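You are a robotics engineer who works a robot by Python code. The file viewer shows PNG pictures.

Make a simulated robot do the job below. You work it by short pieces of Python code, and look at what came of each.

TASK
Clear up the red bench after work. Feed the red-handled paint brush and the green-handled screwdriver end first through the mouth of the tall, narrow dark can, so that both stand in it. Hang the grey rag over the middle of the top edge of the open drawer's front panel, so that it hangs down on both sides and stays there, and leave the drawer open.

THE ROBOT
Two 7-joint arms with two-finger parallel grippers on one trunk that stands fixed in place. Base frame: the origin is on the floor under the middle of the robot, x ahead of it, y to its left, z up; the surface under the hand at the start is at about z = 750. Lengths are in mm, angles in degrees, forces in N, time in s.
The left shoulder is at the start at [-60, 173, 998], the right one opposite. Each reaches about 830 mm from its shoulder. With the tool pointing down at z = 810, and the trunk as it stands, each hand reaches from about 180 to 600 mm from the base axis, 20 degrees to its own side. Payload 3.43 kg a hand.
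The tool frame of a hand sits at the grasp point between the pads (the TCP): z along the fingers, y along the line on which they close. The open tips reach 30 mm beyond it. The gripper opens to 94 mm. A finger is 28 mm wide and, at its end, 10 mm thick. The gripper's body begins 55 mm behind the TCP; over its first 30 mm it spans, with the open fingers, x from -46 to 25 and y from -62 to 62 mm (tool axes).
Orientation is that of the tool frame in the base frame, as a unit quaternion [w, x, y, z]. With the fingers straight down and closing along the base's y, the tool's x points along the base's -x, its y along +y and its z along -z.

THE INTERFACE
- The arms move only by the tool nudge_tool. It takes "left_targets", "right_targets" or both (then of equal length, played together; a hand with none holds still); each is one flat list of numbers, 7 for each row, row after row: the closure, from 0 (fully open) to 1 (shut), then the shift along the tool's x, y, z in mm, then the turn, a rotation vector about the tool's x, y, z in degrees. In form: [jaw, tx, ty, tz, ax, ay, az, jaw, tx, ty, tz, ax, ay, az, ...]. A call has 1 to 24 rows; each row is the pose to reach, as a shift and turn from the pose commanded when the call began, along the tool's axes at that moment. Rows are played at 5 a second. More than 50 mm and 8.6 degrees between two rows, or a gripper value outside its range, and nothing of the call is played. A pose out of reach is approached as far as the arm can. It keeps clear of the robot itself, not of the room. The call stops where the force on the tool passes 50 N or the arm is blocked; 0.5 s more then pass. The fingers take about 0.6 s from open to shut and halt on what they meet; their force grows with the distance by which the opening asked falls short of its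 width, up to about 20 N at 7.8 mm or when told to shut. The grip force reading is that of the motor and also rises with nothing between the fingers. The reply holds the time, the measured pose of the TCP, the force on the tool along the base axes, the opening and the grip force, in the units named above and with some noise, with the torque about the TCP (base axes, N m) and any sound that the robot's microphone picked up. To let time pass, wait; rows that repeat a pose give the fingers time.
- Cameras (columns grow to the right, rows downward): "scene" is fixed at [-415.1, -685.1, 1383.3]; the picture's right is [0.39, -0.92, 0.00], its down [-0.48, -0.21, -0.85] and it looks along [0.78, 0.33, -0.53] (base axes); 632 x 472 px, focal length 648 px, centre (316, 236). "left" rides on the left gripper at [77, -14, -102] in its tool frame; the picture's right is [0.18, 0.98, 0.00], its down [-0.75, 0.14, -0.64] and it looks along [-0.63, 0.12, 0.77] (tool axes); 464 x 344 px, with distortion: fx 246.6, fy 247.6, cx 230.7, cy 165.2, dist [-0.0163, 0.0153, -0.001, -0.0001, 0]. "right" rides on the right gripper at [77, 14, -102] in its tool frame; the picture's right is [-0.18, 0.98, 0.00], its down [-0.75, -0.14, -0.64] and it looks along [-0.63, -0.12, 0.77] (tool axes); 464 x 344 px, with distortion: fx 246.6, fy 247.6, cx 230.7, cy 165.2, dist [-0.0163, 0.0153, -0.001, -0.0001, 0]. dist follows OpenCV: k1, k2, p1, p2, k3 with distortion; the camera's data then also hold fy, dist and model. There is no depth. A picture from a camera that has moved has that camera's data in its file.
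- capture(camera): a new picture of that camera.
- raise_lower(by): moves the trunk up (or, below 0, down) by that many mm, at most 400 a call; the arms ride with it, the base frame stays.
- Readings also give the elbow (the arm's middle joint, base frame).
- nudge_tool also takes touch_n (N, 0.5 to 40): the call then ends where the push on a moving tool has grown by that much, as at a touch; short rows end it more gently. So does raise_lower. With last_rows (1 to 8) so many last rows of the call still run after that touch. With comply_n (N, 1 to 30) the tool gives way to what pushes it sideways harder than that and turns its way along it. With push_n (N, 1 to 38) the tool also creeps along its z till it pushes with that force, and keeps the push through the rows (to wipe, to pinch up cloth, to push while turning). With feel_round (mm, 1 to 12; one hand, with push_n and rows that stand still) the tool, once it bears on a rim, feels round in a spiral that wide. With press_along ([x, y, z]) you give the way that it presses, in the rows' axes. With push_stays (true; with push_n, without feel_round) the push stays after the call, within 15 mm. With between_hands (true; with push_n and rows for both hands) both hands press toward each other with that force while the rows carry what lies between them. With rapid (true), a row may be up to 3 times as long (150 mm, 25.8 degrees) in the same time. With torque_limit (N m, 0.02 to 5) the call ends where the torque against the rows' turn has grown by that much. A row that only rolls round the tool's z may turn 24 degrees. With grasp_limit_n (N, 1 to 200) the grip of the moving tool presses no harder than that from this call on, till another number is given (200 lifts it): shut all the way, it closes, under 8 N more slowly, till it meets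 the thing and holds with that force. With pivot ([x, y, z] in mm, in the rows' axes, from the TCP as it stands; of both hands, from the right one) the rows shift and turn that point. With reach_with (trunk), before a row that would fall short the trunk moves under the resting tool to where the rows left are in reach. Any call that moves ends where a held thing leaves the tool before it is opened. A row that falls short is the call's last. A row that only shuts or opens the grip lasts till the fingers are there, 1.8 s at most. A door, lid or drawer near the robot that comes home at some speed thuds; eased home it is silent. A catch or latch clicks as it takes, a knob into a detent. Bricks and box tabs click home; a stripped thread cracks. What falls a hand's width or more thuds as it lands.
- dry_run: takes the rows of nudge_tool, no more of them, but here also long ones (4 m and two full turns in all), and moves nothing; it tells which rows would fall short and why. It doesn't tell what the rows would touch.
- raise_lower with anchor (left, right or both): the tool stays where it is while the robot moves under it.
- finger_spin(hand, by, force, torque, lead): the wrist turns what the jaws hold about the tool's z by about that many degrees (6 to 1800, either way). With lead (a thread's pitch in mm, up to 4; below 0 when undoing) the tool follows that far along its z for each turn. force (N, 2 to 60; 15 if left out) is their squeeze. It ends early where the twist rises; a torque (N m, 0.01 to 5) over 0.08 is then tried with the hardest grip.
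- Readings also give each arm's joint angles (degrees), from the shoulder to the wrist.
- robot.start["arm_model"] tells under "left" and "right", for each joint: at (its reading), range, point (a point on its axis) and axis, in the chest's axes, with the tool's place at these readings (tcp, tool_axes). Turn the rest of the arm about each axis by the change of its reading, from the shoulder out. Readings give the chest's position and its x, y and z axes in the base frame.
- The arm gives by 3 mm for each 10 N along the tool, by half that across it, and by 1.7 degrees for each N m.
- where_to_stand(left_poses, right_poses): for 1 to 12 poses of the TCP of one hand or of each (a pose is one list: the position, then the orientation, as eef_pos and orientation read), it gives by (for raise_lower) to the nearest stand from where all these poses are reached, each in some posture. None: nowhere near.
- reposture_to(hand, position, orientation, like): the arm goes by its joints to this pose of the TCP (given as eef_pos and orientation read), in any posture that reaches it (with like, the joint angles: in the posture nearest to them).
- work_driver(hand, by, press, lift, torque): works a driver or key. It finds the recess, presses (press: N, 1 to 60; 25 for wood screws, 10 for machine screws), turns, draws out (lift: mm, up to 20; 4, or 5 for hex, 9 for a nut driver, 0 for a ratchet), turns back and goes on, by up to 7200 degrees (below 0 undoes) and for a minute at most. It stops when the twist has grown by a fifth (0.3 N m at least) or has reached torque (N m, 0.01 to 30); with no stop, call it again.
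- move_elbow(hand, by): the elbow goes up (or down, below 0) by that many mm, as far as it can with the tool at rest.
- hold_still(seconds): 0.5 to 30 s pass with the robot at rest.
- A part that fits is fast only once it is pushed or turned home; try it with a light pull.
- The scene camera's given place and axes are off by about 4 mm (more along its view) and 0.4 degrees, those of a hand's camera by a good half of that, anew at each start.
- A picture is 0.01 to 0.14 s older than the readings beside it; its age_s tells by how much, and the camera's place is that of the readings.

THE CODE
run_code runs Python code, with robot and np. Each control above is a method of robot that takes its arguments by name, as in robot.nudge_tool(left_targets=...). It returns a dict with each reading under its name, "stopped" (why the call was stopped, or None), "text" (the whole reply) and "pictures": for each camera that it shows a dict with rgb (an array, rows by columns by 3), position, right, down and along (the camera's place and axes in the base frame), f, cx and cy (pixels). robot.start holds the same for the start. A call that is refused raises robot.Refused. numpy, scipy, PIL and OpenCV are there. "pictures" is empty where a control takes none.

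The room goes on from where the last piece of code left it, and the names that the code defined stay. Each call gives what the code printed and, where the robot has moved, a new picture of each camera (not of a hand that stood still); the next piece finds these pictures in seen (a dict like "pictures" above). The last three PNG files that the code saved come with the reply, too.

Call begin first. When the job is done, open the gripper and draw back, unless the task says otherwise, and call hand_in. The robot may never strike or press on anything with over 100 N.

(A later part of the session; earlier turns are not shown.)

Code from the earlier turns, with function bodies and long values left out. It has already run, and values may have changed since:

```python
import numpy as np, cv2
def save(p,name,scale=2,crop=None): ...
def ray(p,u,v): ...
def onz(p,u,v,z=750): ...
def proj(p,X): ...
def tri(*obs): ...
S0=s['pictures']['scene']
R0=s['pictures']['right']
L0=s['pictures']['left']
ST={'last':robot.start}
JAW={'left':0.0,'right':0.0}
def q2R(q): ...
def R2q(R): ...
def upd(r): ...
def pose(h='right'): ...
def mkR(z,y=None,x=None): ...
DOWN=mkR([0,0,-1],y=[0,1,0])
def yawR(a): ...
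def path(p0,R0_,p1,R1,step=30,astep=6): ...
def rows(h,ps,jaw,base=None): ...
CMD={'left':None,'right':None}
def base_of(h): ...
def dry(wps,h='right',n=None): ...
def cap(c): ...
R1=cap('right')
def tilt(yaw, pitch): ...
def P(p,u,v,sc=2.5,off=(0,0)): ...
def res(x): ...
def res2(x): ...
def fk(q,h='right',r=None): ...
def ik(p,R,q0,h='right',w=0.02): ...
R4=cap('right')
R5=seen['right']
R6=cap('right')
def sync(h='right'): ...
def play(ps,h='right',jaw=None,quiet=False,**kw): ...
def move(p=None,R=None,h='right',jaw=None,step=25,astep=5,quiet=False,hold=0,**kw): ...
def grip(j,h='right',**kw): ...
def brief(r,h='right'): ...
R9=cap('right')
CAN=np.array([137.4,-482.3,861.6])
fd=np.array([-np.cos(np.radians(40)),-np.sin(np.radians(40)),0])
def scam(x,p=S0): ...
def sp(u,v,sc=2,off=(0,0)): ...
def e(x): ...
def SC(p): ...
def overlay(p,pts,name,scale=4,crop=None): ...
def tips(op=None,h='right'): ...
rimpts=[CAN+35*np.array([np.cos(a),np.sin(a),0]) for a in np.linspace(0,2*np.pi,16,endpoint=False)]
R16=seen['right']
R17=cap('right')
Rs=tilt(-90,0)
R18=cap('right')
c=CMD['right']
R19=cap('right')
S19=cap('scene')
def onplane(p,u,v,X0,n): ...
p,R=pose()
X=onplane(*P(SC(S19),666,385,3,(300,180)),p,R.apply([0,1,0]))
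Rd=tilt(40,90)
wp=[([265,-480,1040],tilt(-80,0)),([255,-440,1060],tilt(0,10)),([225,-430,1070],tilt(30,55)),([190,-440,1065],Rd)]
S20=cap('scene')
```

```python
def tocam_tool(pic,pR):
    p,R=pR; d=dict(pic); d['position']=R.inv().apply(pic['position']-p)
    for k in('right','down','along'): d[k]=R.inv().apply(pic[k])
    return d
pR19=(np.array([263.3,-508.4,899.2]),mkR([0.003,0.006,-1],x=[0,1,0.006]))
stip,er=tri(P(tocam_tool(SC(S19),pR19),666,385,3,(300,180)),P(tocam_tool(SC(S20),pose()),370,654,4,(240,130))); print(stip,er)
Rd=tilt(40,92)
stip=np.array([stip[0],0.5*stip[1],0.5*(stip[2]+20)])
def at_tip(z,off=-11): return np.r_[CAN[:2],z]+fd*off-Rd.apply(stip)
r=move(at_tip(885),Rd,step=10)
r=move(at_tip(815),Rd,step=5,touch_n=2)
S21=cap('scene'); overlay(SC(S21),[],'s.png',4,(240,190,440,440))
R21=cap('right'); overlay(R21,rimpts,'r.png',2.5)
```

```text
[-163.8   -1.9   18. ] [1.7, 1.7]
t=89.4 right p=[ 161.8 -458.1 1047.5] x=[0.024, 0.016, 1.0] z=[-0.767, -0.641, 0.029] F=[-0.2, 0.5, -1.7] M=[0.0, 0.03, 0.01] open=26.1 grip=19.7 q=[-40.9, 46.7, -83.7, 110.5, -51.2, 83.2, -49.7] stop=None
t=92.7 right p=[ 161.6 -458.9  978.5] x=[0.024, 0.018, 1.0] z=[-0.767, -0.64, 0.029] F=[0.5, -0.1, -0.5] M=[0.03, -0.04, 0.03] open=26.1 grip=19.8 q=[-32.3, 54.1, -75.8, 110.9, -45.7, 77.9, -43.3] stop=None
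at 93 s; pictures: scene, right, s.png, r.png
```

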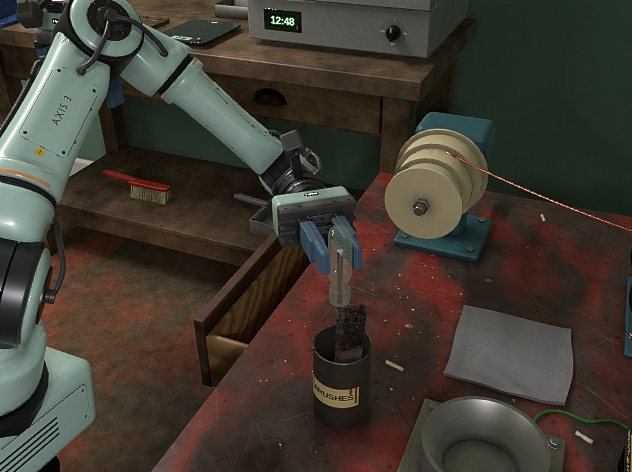

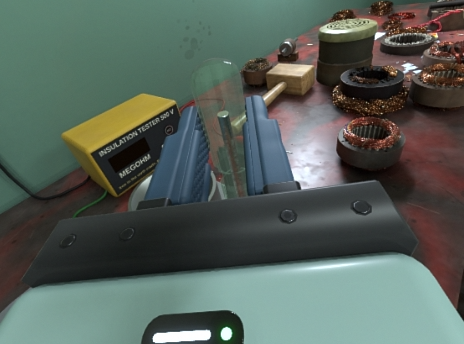

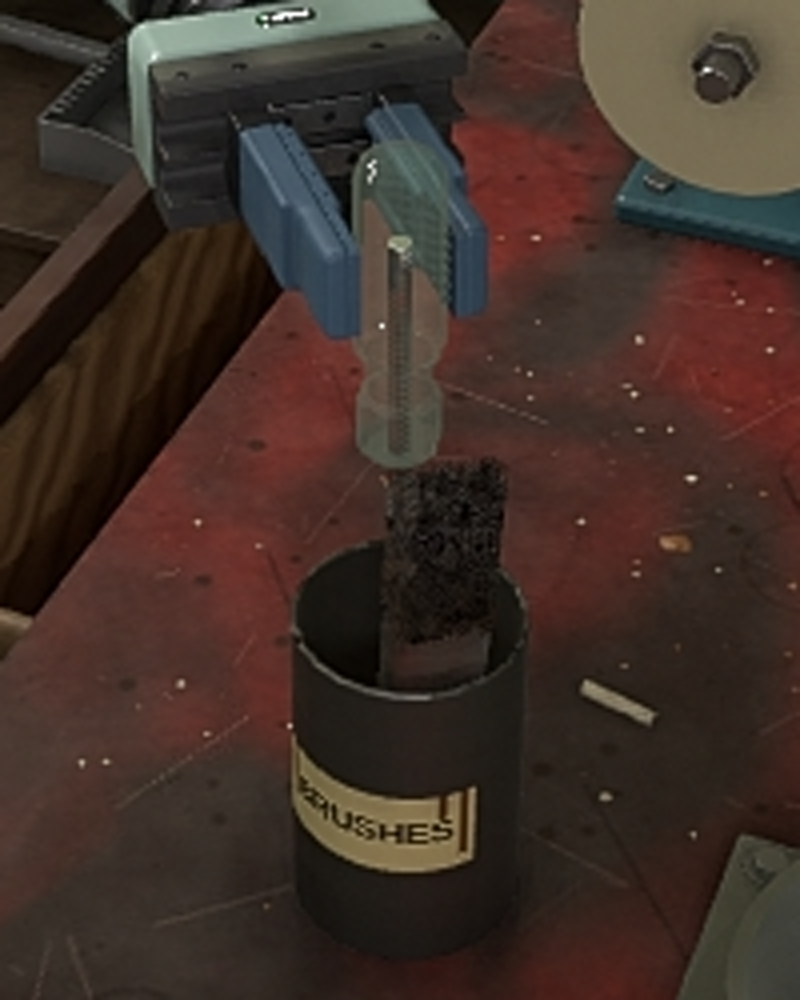

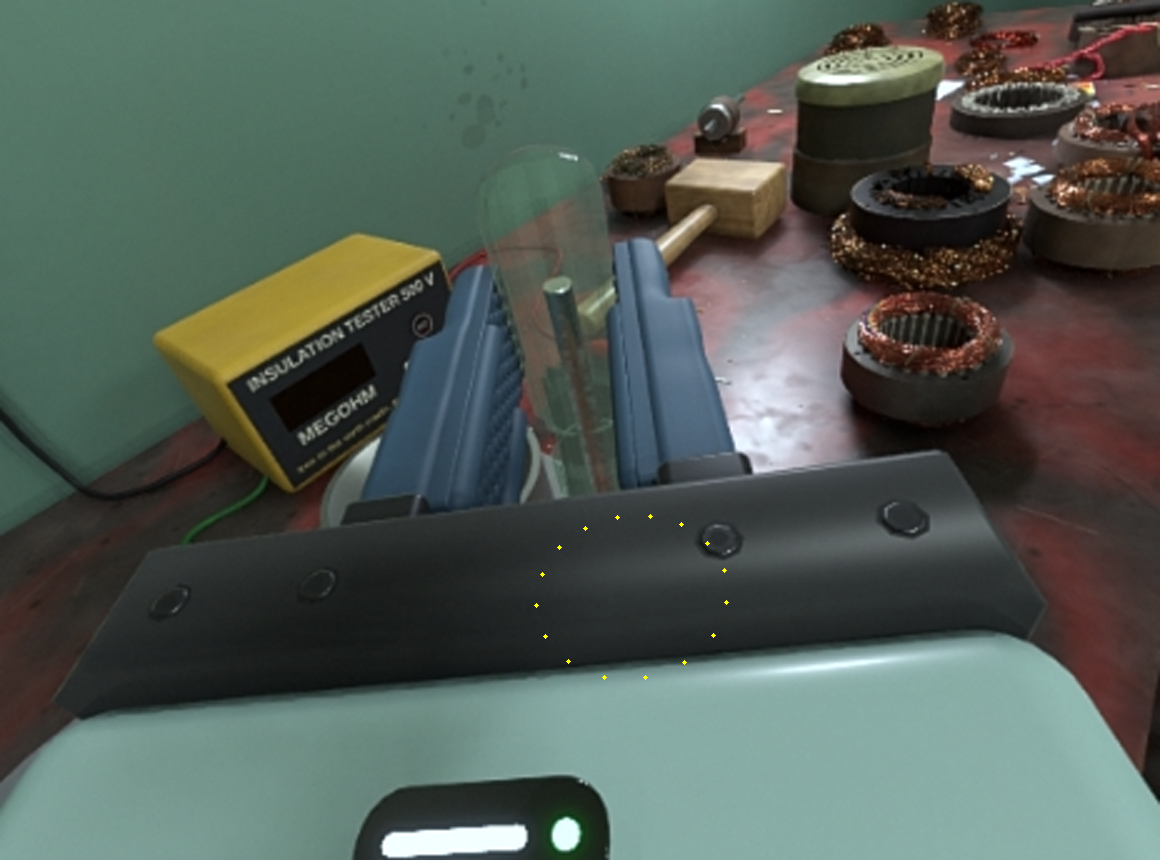

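```python
r=move(at_tip(770),Rd,step=4,touch_n=2)
if not r['stopped']: r=move(at_tip(748),Rd,step=1.5,touch_n=2)
p,R=pose(); print('tip',p+R.apply(stip))
S22=cap('scene'); overlay(SC(S22),[],'s.png',4,(240,210,440,440))
R22=cap('right'); overlay(R22,rimpts,'r.png',2.5)
```

```text
t=95.7 right p=[ 163.5 -459.3  932.2] x=[0.023, 0.016, 1.0] z=[-0.766, -0.642, 0.028] F=[-0.4, 0.6, -0.9] M=[-0.01, -0.01, -0.01] open=26.1 grip=19.6 q=[-27.1, 58.9, -70.6, 109.5, -42.6, 75.6, -39.6] stop=None
t=99.5 right p=[ 162.2 -459.5  912. ] x=[0.025, 0.018, 1.0] z=[-0.767, -0.641, 0.031] F=[-0.4, 0.0, 1.1] M=[0.01, 0.02, 0.01] open=26.1 grip=19.8 q=[-24.9, 61.2, -68.4, 108.6, -41.3, 74.8, -38.0] stop=stopped in row 15 (right hand): the force on the tool changed by as much as was asked; the commanded pose now lies on the row's line, as far along as the tool got
tip [ 144.1 -475.4  748.8]
at 99 s; pictures: scene, right, s.png, r.png
```

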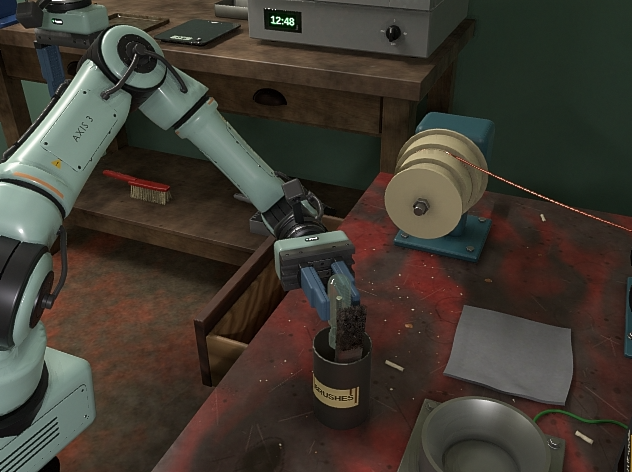

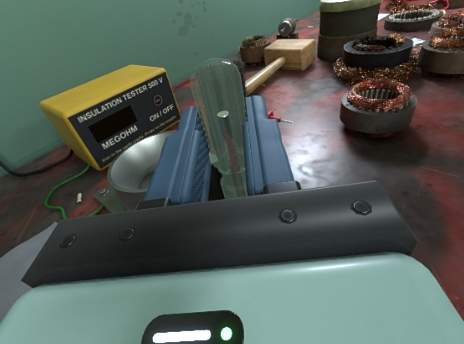

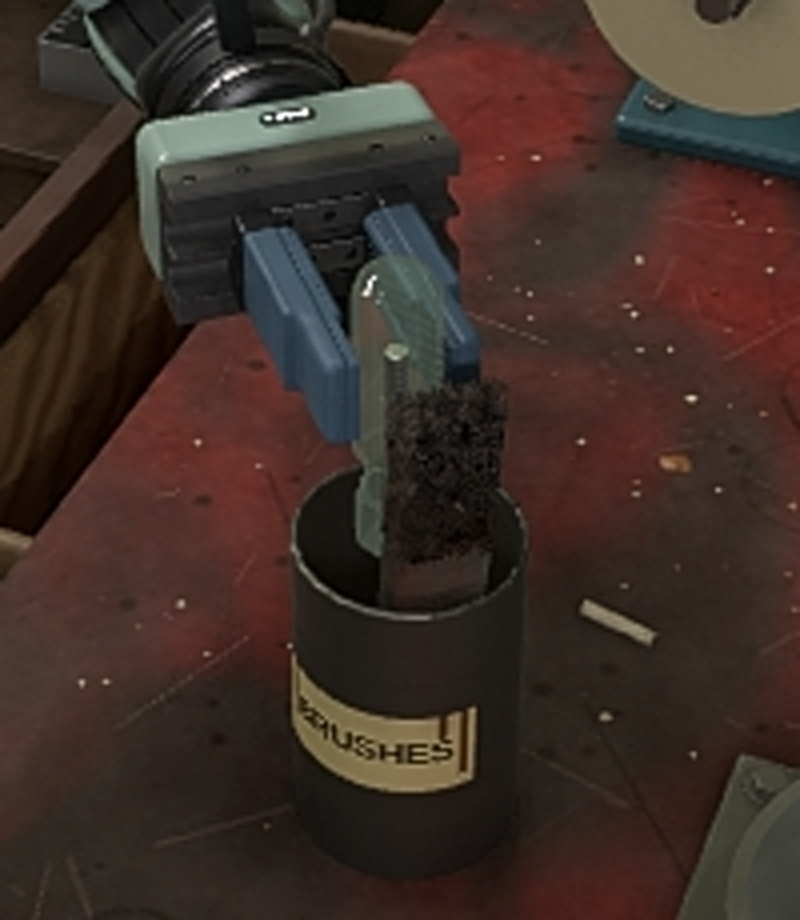

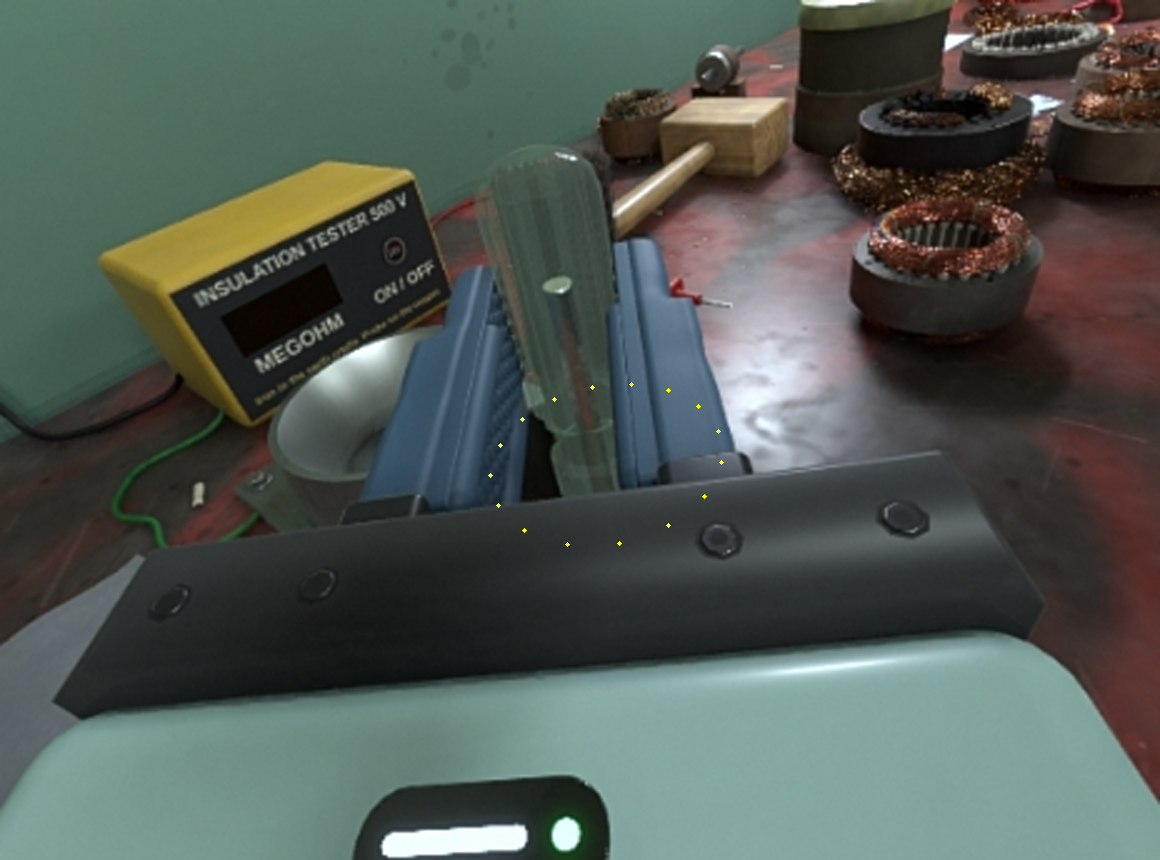

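```python
sync(); c=CMD['right']
r=play([c]*7,jaw=[0.74,0.69,0.65,0.61,0.56,0.5,0.5])
r=upd(robot.hold_still(seconds=1.0)); brief(r)
S23=cap('scene'); overlay(SC(S23),[],'s.png',4,(240,210,440,440))
```

```text
t=101.8 right p=[ 162.2 -459.5  912. ] x=[0.025, 0.017, 1.0] z=[-0.766, -0.642, 0.03] F=[0.0, -0.3, -0.2] M=[0.01, 0.0, 0.0] open=46.9 grip=0.0 q=[-24.9, 61.2, -68.4, 108.6, -41.3, 74.8, -38.0] stop=None
t=102.8 right p=[ 162.2 -459.5  912. ] x=[0.025, 0.017, 1.0] z=[-0.766, -0.642, 0.03] F=[-0.5, 0.5, -0.9] M=[0.02, 0.04, 0.01] open=46.9 grip=0.2 q=[-24.9, 61.2, -68.4, 108.6, -41.3, 74.8, -38.0] stop=None
at 103 s; pictures: scene, right, s.png
```

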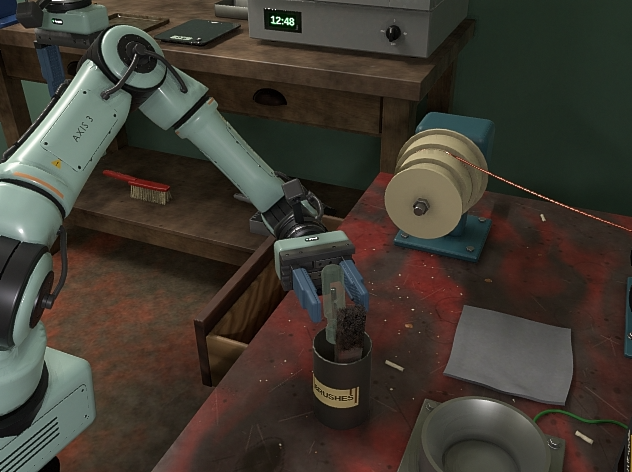

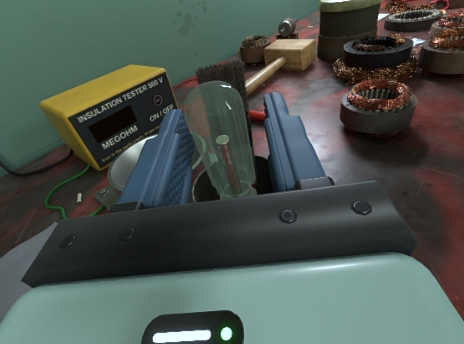

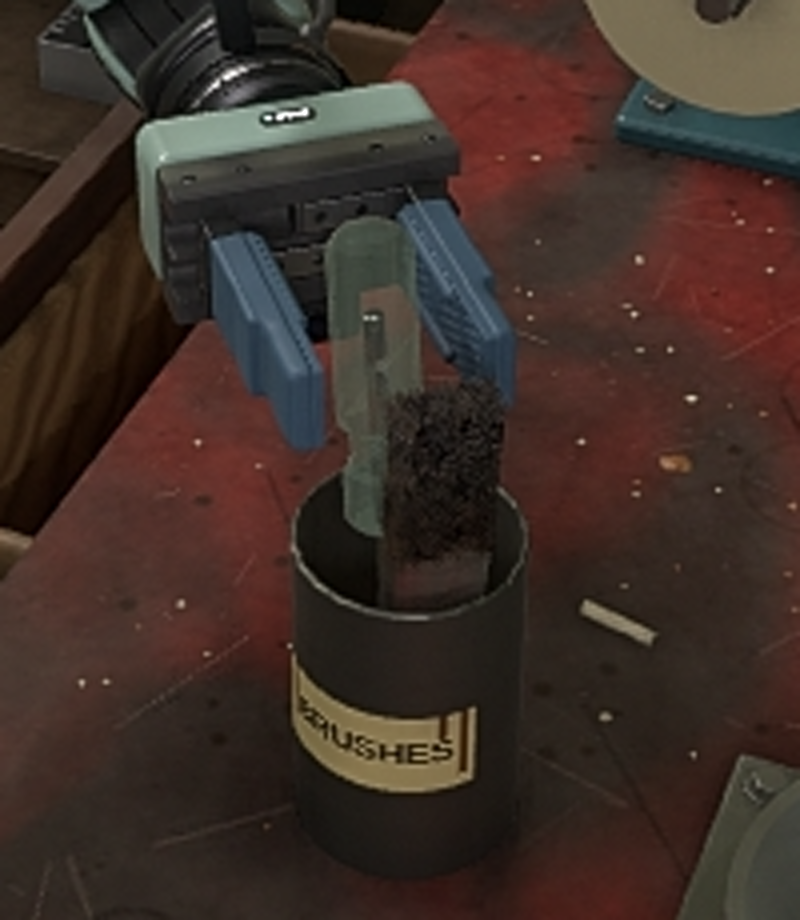

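```python
r=grip(0.3,quiet=True)
p0=CMD['right'][0]
r=move(p0-fd*70+[0,0,5],Rd,step=8,quiet=True)
r=move(p0-fd*95+[0,0,80],tilt(35,80),step=15,quiet=True)
r=move([260,-380,1020],tilt(15,30),quiet=True,jaw=0.0)
R24=cap('right'); overlay(R24,rimpts,'r24.png',2.5)
r=move([400,-260,960],tilt(0,15))
R25=cap('right'); overlay(R25,[],'r25.png',2.5)
```

```text
t=112.9 right p=[ 401.4 -258.8  959.5] x=[-0.965, 0.0, 0.262] z=[-0.262, -0.002, -0.965] F=[0.8, 0.5, -0.9] M=[-0.01, -0.04, -0.03] open=94.0 grip=0.0 q=[-32.1, 38.9, -57.6, 71.2, 10.9, 85.6, -18.4] stop=None
at 113 s; pictures: scene, right, r24.png, r25.png
```

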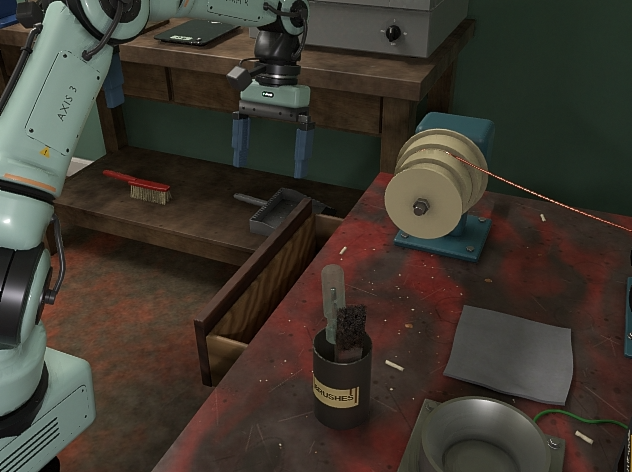

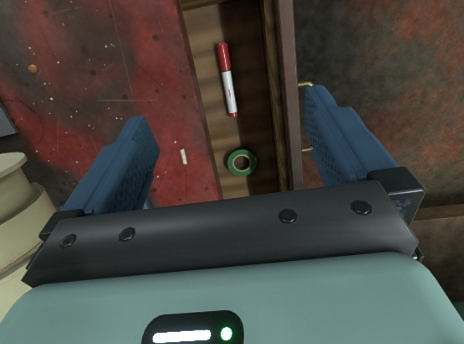

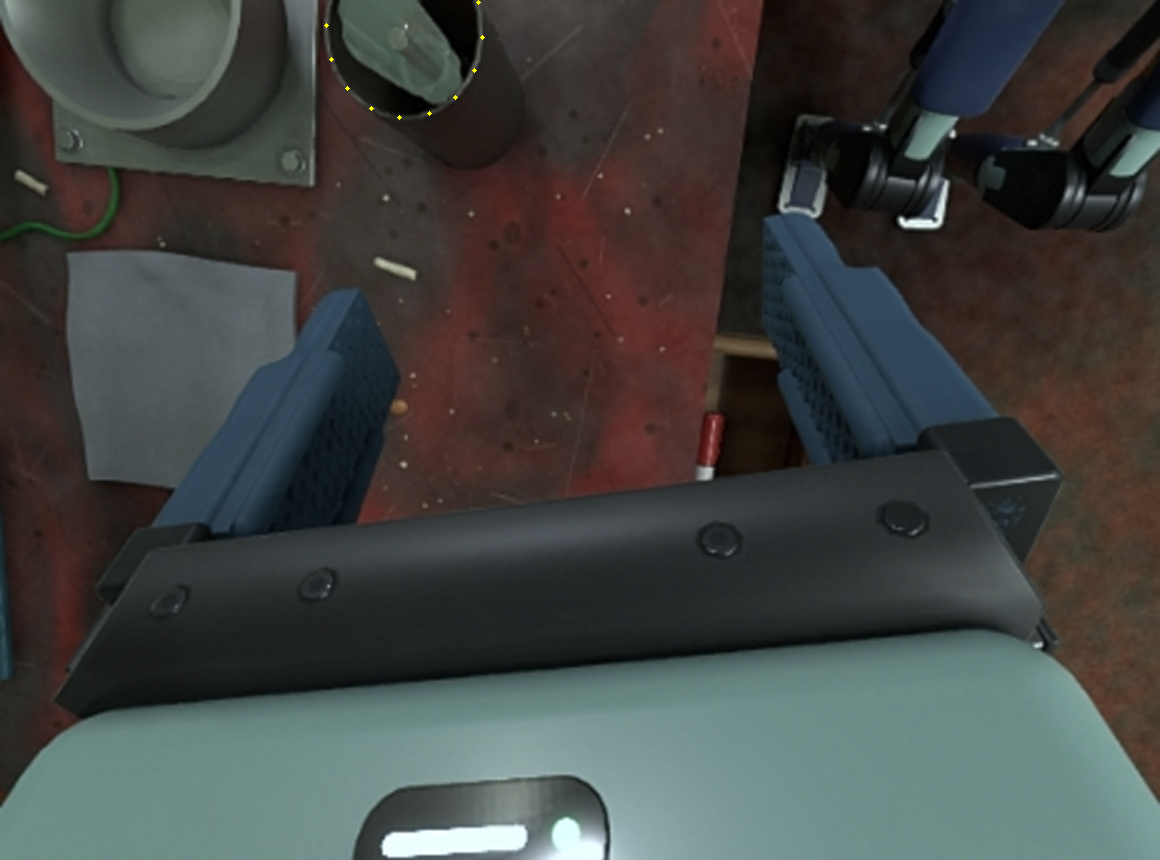

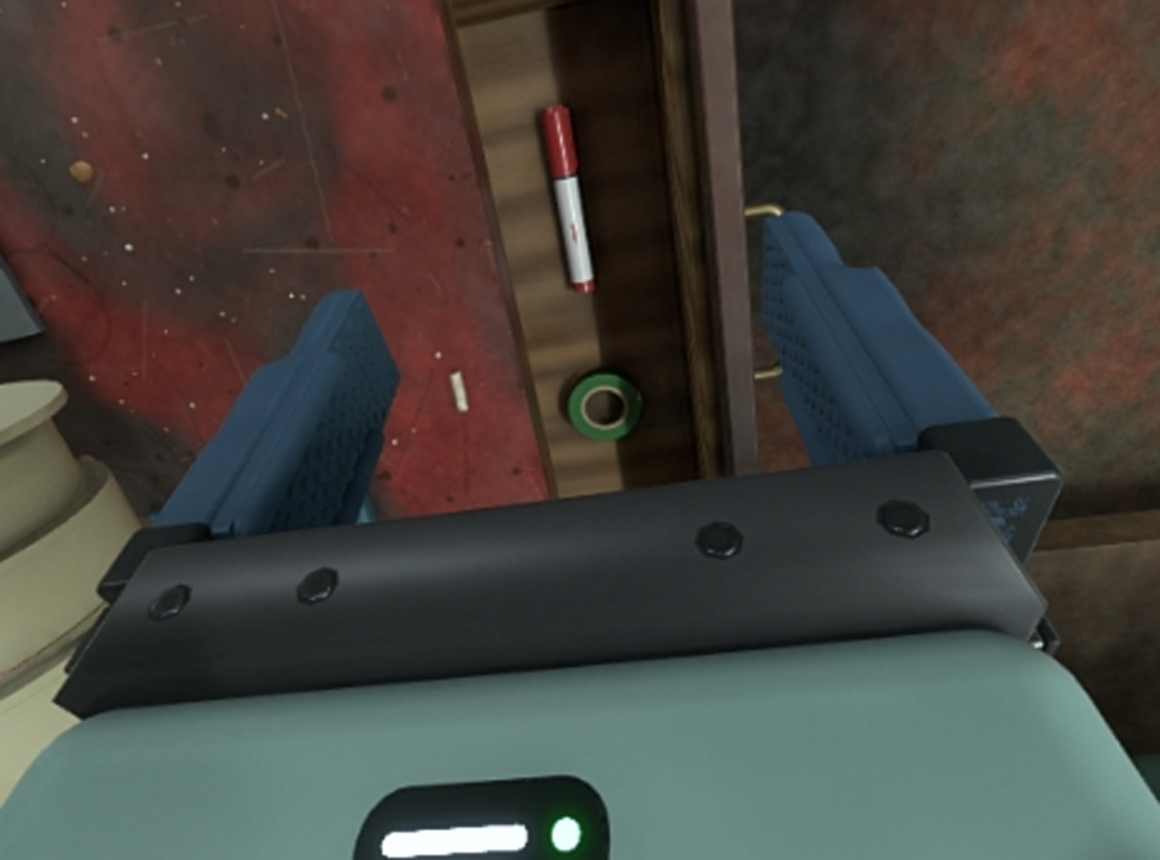

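```python
print('near inner',tri(P(R4,963,285),P(R5,1055,379),P(R9,947,131),P(R6,919,290),P(R16,1063,99),P(R1,993,172)))
print('near outer',tri(P(R4,999,281),P(R5,1104,374),P(R9,981,126),P(R6,950,287),P(R16,1093,97),P(R1,1017,170)))
print('near bottom outer',tri(P(R4,877,170),P(R5,930,214),P(R9,872,66),P(R6,856,235)))
print('handle1',tri(P(R25,782,210),P(L0,405,165),P(R0,940,160)),'handle2',tri(P(L0,404,287),P(R0,917,275)))
overlay(SC(S0),[],'s.png',6,(270,180,360,260)); overlay(L0,[],'l.png',5,(90,100,200,210))
for a in [(703,100),(736,100),(733,470),(757,470)]: print(onz(*P(R25,*a),z=715))
```

```text
near inner (array([ 260.5, -195.8,  705.2]), [0.9, 0.9, 1.0, 0.5, 0.7, 0.7])
near outer (array([ 262.4, -178.6,  703.9]), [1.2, 0.6, 0.5, 0.7, 0.4, 1.2])
near bottom outer (array([ 261.7, -180.1,  560.3]), [1.1, 1.0, 0.6, 0.2])
handle1 (array([ 424.9, -140.2,  635.7]), [1.5, 3.8, 3.4]) handle2 (array([ 540.5, -140.9,  632.7]), [0.3, 0.3])
[ 350.1 -195.6  715. ]
[ 353.1 -178.8  715. ]
[ 574.6 -196.8  715. ]
[ 577. -181.  715.]
at 113 s; pictures: s.png, l.png
```

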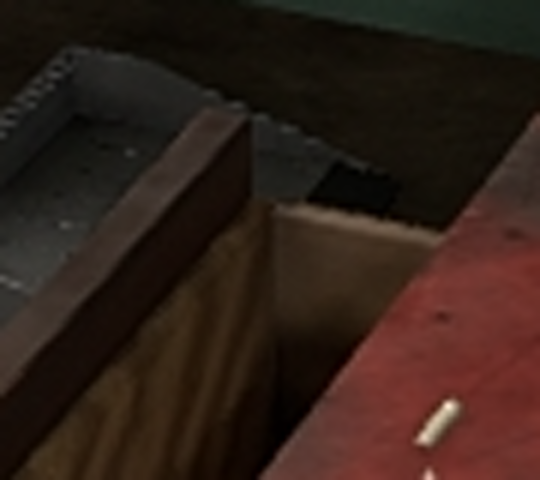

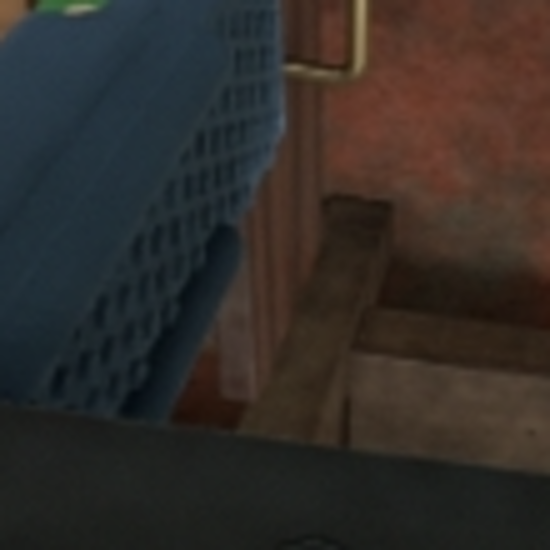

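```python
print('far',onz(*P(SC(S0),205,108,6,(270,180)),z=704.5),onz(*P(SC(S0),250,116,6,(270,180)),z=704.5),onz(*P(L0,224,398,5,(90,100)),z=704.5),onz(*P(L0,256,398,5,(90,100)),z=704.5))
wp=[([340,-420,1000],tilt(0,10)),([315,-615,930],tilt(0,10))]
dry(wp+[([325,-615,860],DOWN),([325,-615,775],DOWN),([325,-615,950],DOWN),([400,-330,950],DOWN),([483,-230,900],DOWN),([483,-220,780],DOWN),([483,-150,725],DOWN)])
for w in wp: r=move(*w)
R26=cap('right'); overlay(R26,[],'r26.png',2.5)
```

```text
far [ 701.5 -180.9  704.5] [ 702.3 -198.1  704.5] [ 703.3 -194.6  704.5] [ 700.2 -178.   704.5]
every row is in reach
t=115.1 right p=[ 340.7 -418.4  999.5] x=[-0.985, -0.0, 0.175] z=[-0.175, 0.002, -0.985] F=[0.2, -0.5, 0.0] M=[0.01, 0.02, -0.04] open=94.0 grip=0.1 q=[-20.6, 26.2, -61.9, 72.6, 6.1, 83.4, -36.2] stop=None
t=117.7 right p=[ 317.3 -613.5  930.3] x=[-0.984, 0.002, 0.177] z=[-0.177, 0.004, -0.984] F=[-0.5, 0.2, 0.3] M=[-0.02, -0.03, 0.01] open=94.0 grip=0.0 q=[29.5, 47.8, -49.5, 28.4, 23.8, 96.1, -55.2] stop=None
at 118 s; pictures: scene, right, r26.png
```

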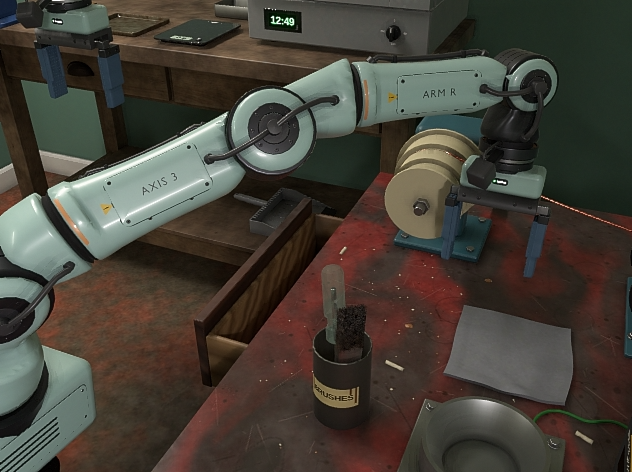

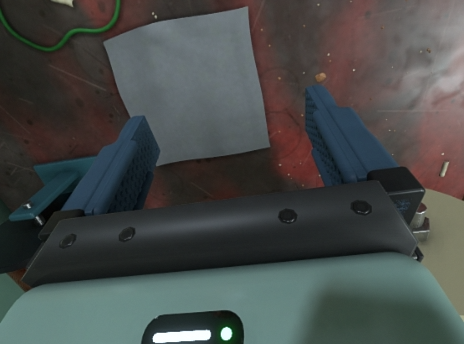

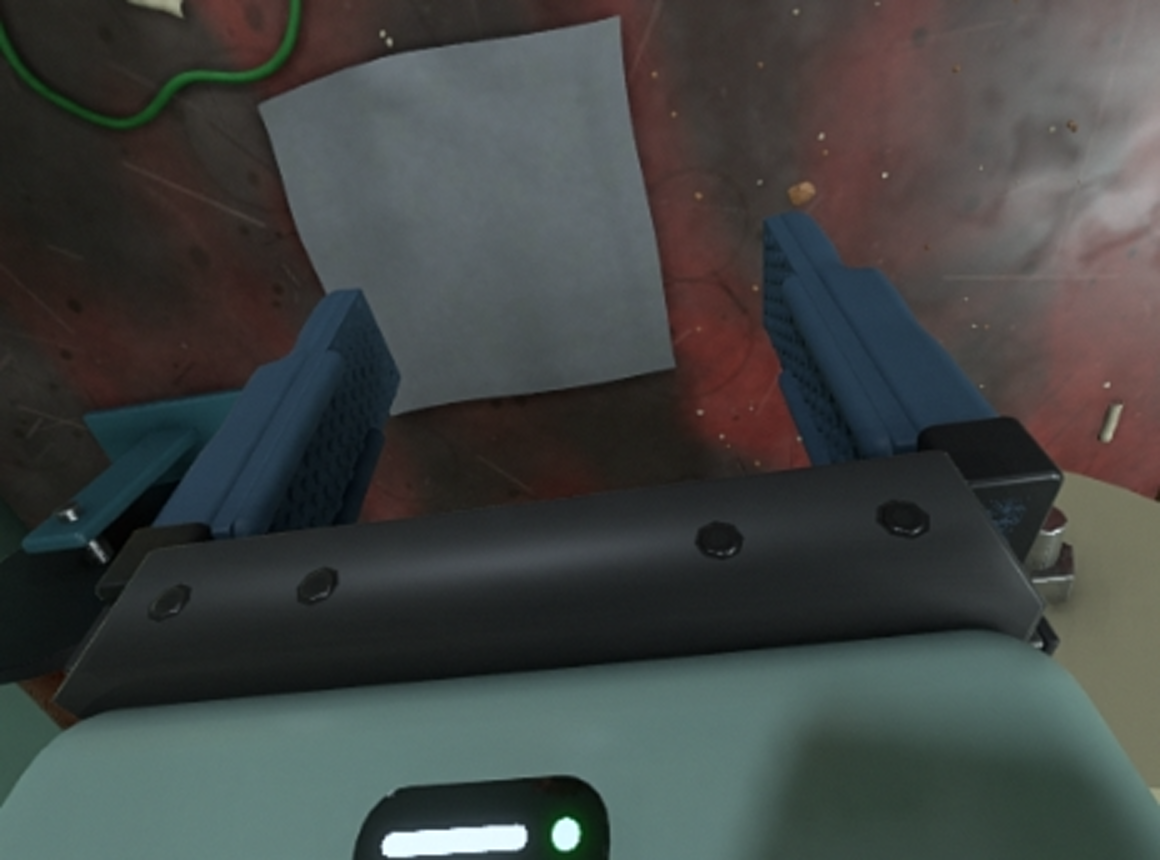

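```python
for a in [(619,16),(674,367),(650,205),(258,105)]: print(onz(*P(R26,*a),z=753))
print(tri(P(R26,619,16),P(R24,296,271),P(SC(S19),432,578,3,(300,180))),tri(P(R26,674,367),P(R17,957,250),P(SC(S19),492,376,3,(300,180))))
r=move([325,-618,860],DOWN,jaw=0.57,step=15)
print(ST['last']['right_elbow'],[x for x in fk(ST['last']['right_joint angles'])[2]])
```

```text
[ 246.3 -589.5  753. ]
[ 403.2 -584.4  753. ]
[ 320.4 -586.5  753. ]
[ 249.5 -747.   753. ]
(array([ 245.9, -589.8,  755.9]), [0.5, 1.3, 1.1]) (array([ 406. , -582.9,  749.2]), [1.5, 3.1, 3.2])
t=119.2 right p=[ 327.1 -616.8  859.6] x=[-1.0, 0.0, -0.0] z=[0.0, -0.006, -1.0] F=[0.1, -0.3, 0.6] M=[0.0, -0.04, -0.02] open=40.0 grip=0.1 q=[24.6, 45.1, -49.3, 50.8, 30.3, 73.2, -61.9] stop=None
[171.2, -362.8, 1120.8] [array([ -81.3, -118.3,  851.1]), array([ -59.5, -172.5,  998. ]), array([  10.1, -222.7, 1042.6]), array([ 172.2, -363.6, 1120.3]), array([ 235.1, -443.5, 1122.7]), array([ 326.1, -614.8, 1065.1]), array([ 326.2, -615.2,  995.1])]
at 119 s; pictures: scene, right
```

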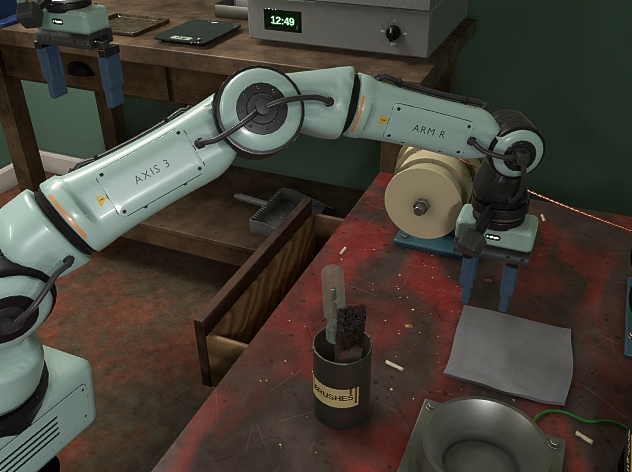

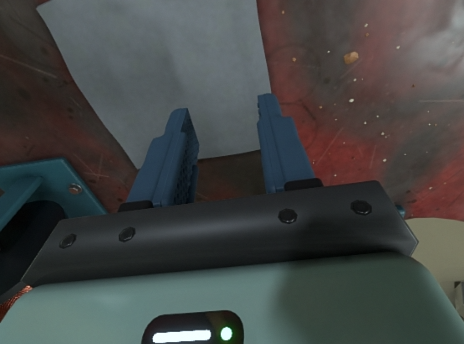

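```python
r=move([325,-618,797],DOWN,step=12,hold=1,quiet=True)
r=move([325,-618,776],DOWN,step=2,touch_n=3)
R27=cap('right'); overlay(R27,[],'r.png',2.5)
S27=cap('scene'); overlay(S27,[],'s.png',4,(410,250,600,420))
```

```text
t=123.5 right p=[ 326.7 -615.8  784.3] x=[-1.0, -0.0, -0.002] z=[0.002, -0.004, -1.0] F=[-0.1, -0.4, 1.0] M=[0.04, 0.02, -0.02] open=40.0 grip=0.0 q=[27.2, 51.1, -45.7, 52.9, 32.0, 65.1, -63.0] stop=stopped in row 10 (right hand): the force on the tool changed by as much as was asked; the commanded pose now lies on the row's line, as far along as the tool got
at 123 s; pictures: scene, right, r.png, s.png
```

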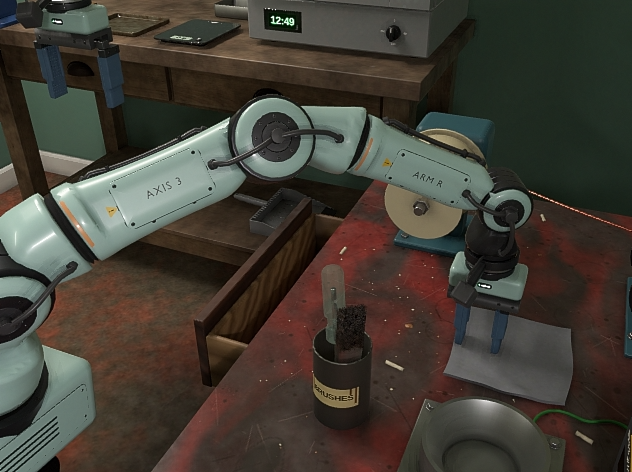

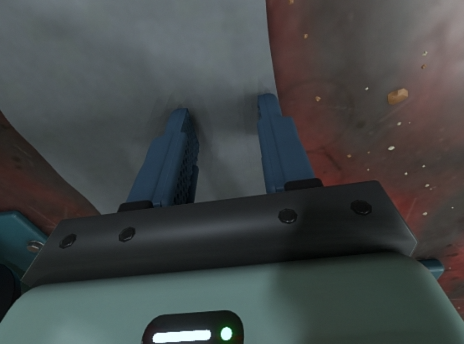

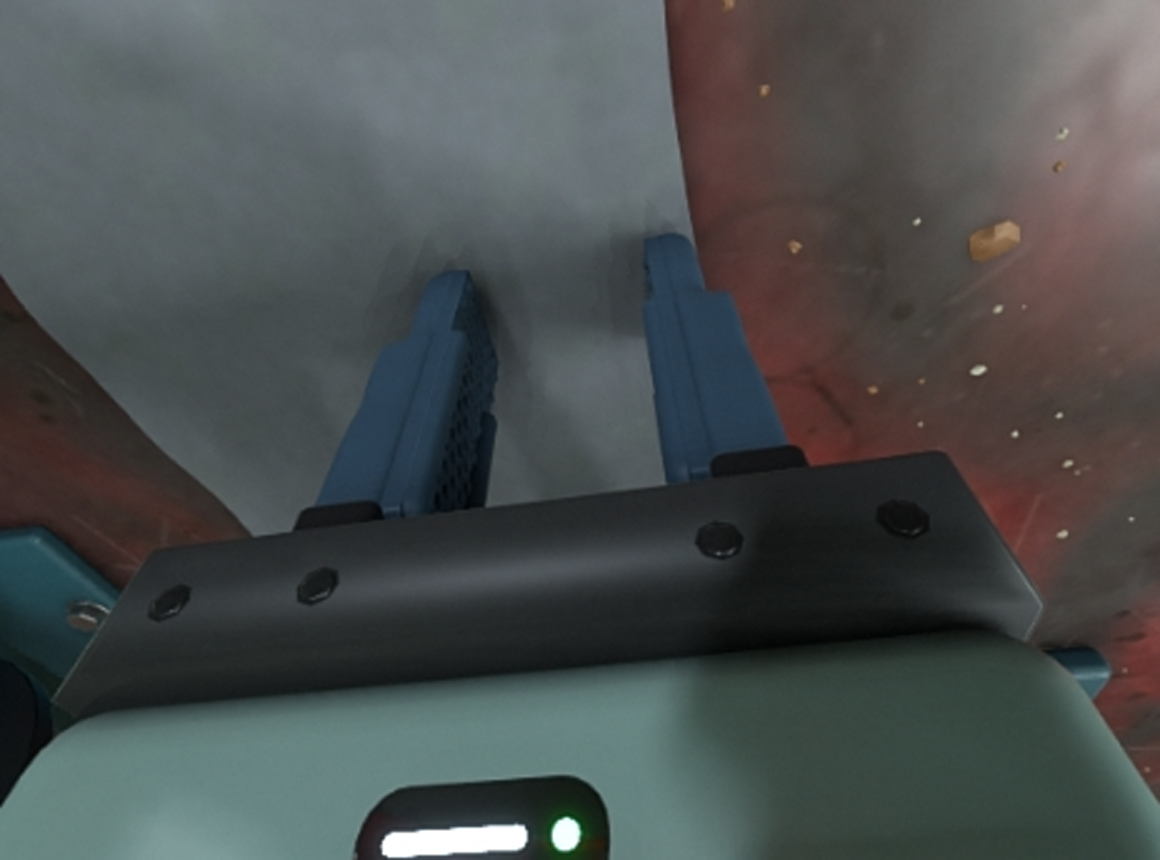

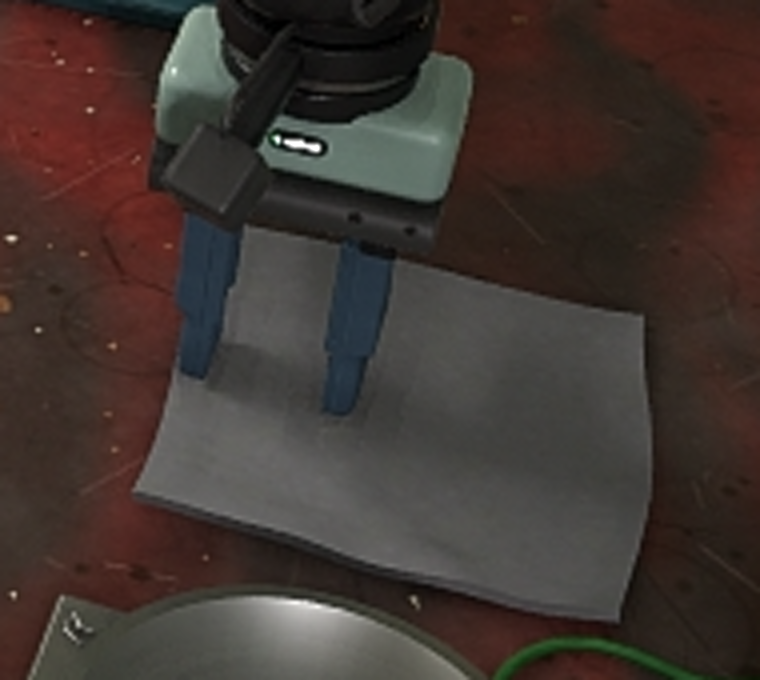

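```python
sync(); c=CMD['right']
js=[0.57]*5+[0.62,0.68,0.74,0.8,0.86,0.93,1,1,1]
r=play([c]*len(js),jaw=js,push_n=5)
CMD['right']=None
R28=cap('right'); overlay(R28,[],'r.png',2.5)
S28=cap('scene'); overlay(S28,[],'s.png',4,(410,250,600,420))
```

```text
t=127.0 right p=[ 327.3 -617.4  784. ] x=[-1.0, -0.002, -0.002] z=[0.002, 0.002, -1.0] F=[0.5, 0.8, 6.1] M=[-0.02, -0.02, 0.01] open=7.9 grip=17.1 q=[27.7, 51.4, -45.3, 52.0, 32.0, 65.5, -63.0] stop=None
at 127 s; pictures: scene, right, r.png, s.png
```

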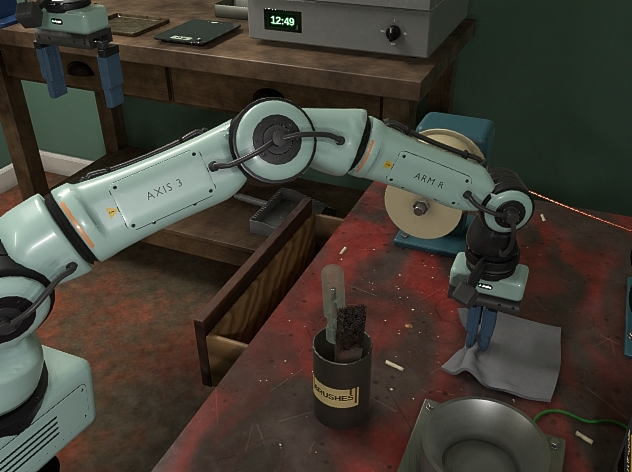

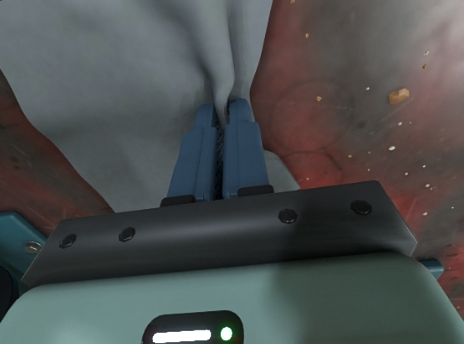

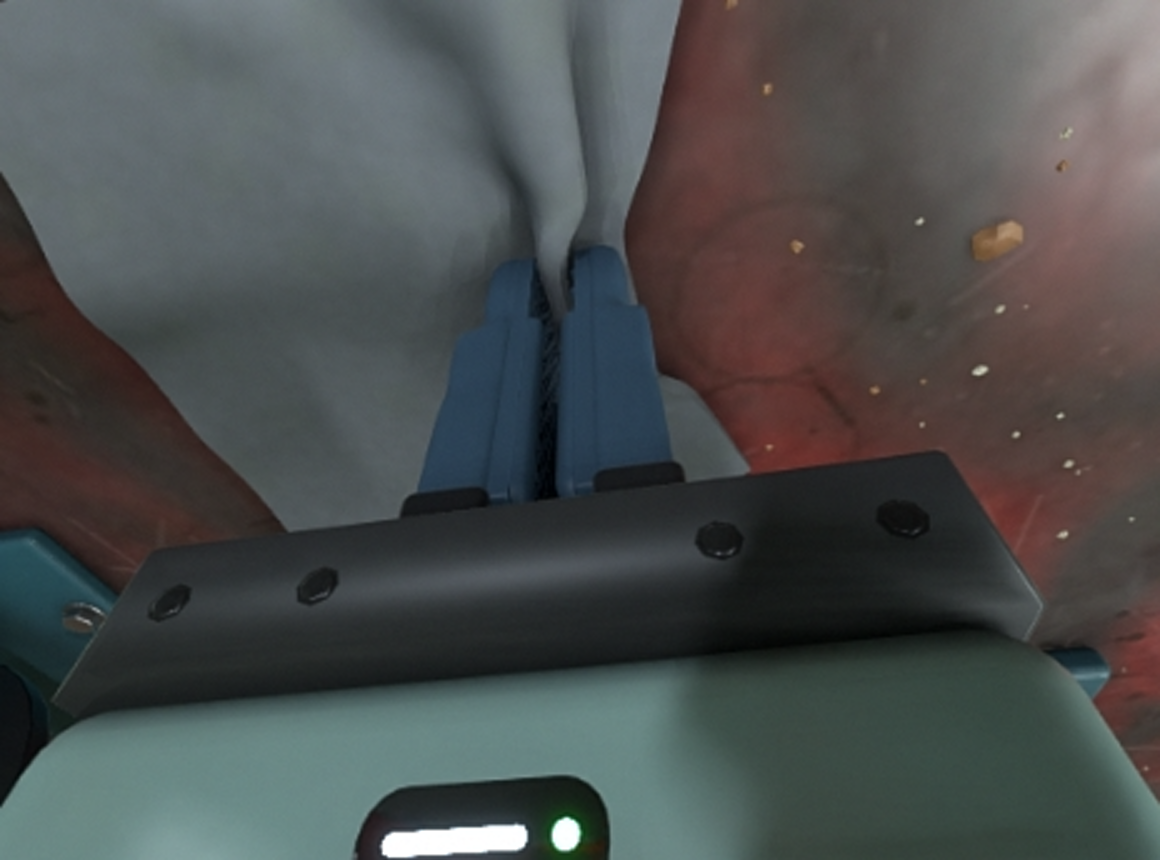

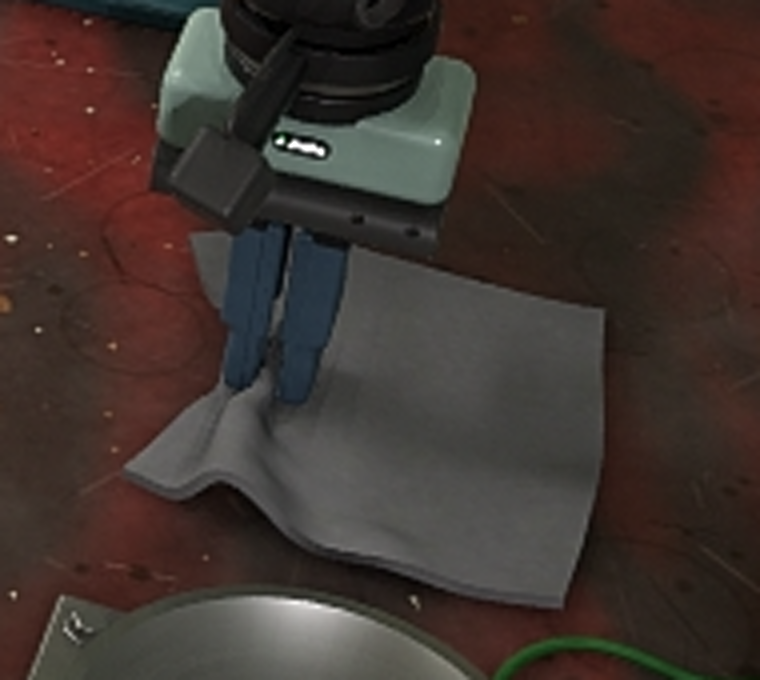

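```python
JAW['right']=1.0
r=move([327,-617,820],DOWN,step=5)
r=move([327,-600,930],DOWN,step=10)
r=upd(robot.hold_still(seconds=1.0))
R29=cap('right'); overlay(R29,[],'r.png',2.5)
S29=cap('scene'); overlay(S29,[],'s.png',4,(400,180,600,420))
```

```text
t=129.6 right p=[ 327.5 -617.   816.2] x=[-1.0, -0.002, -0.002] z=[0.002, 0.002, -1.0] F=[-0.2, 0.2, 0.2] M=[-0.04, 0.02, 0.02] open=7.4 grip=16.0 q=[26.6, 48.0, -46.0, 52.2, 30.3, 68.5, -62.4] stop=None
t=132.5 right p=[ 326.9 -600.2  926.2] x=[-1.0, -0.002, 0.006] z=[-0.006, -0.004, -1.0] F=[-0.1, 0.6, -0.6] M=[0.01, 0.02, 0.02] open=7.4 grip=16.1 q=[20.9, 38.0, -48.4, 50.8, 24.0, 78.9, -58.5] stop=None
at 134 s; pictures: scene, right, r.png, s.png
```

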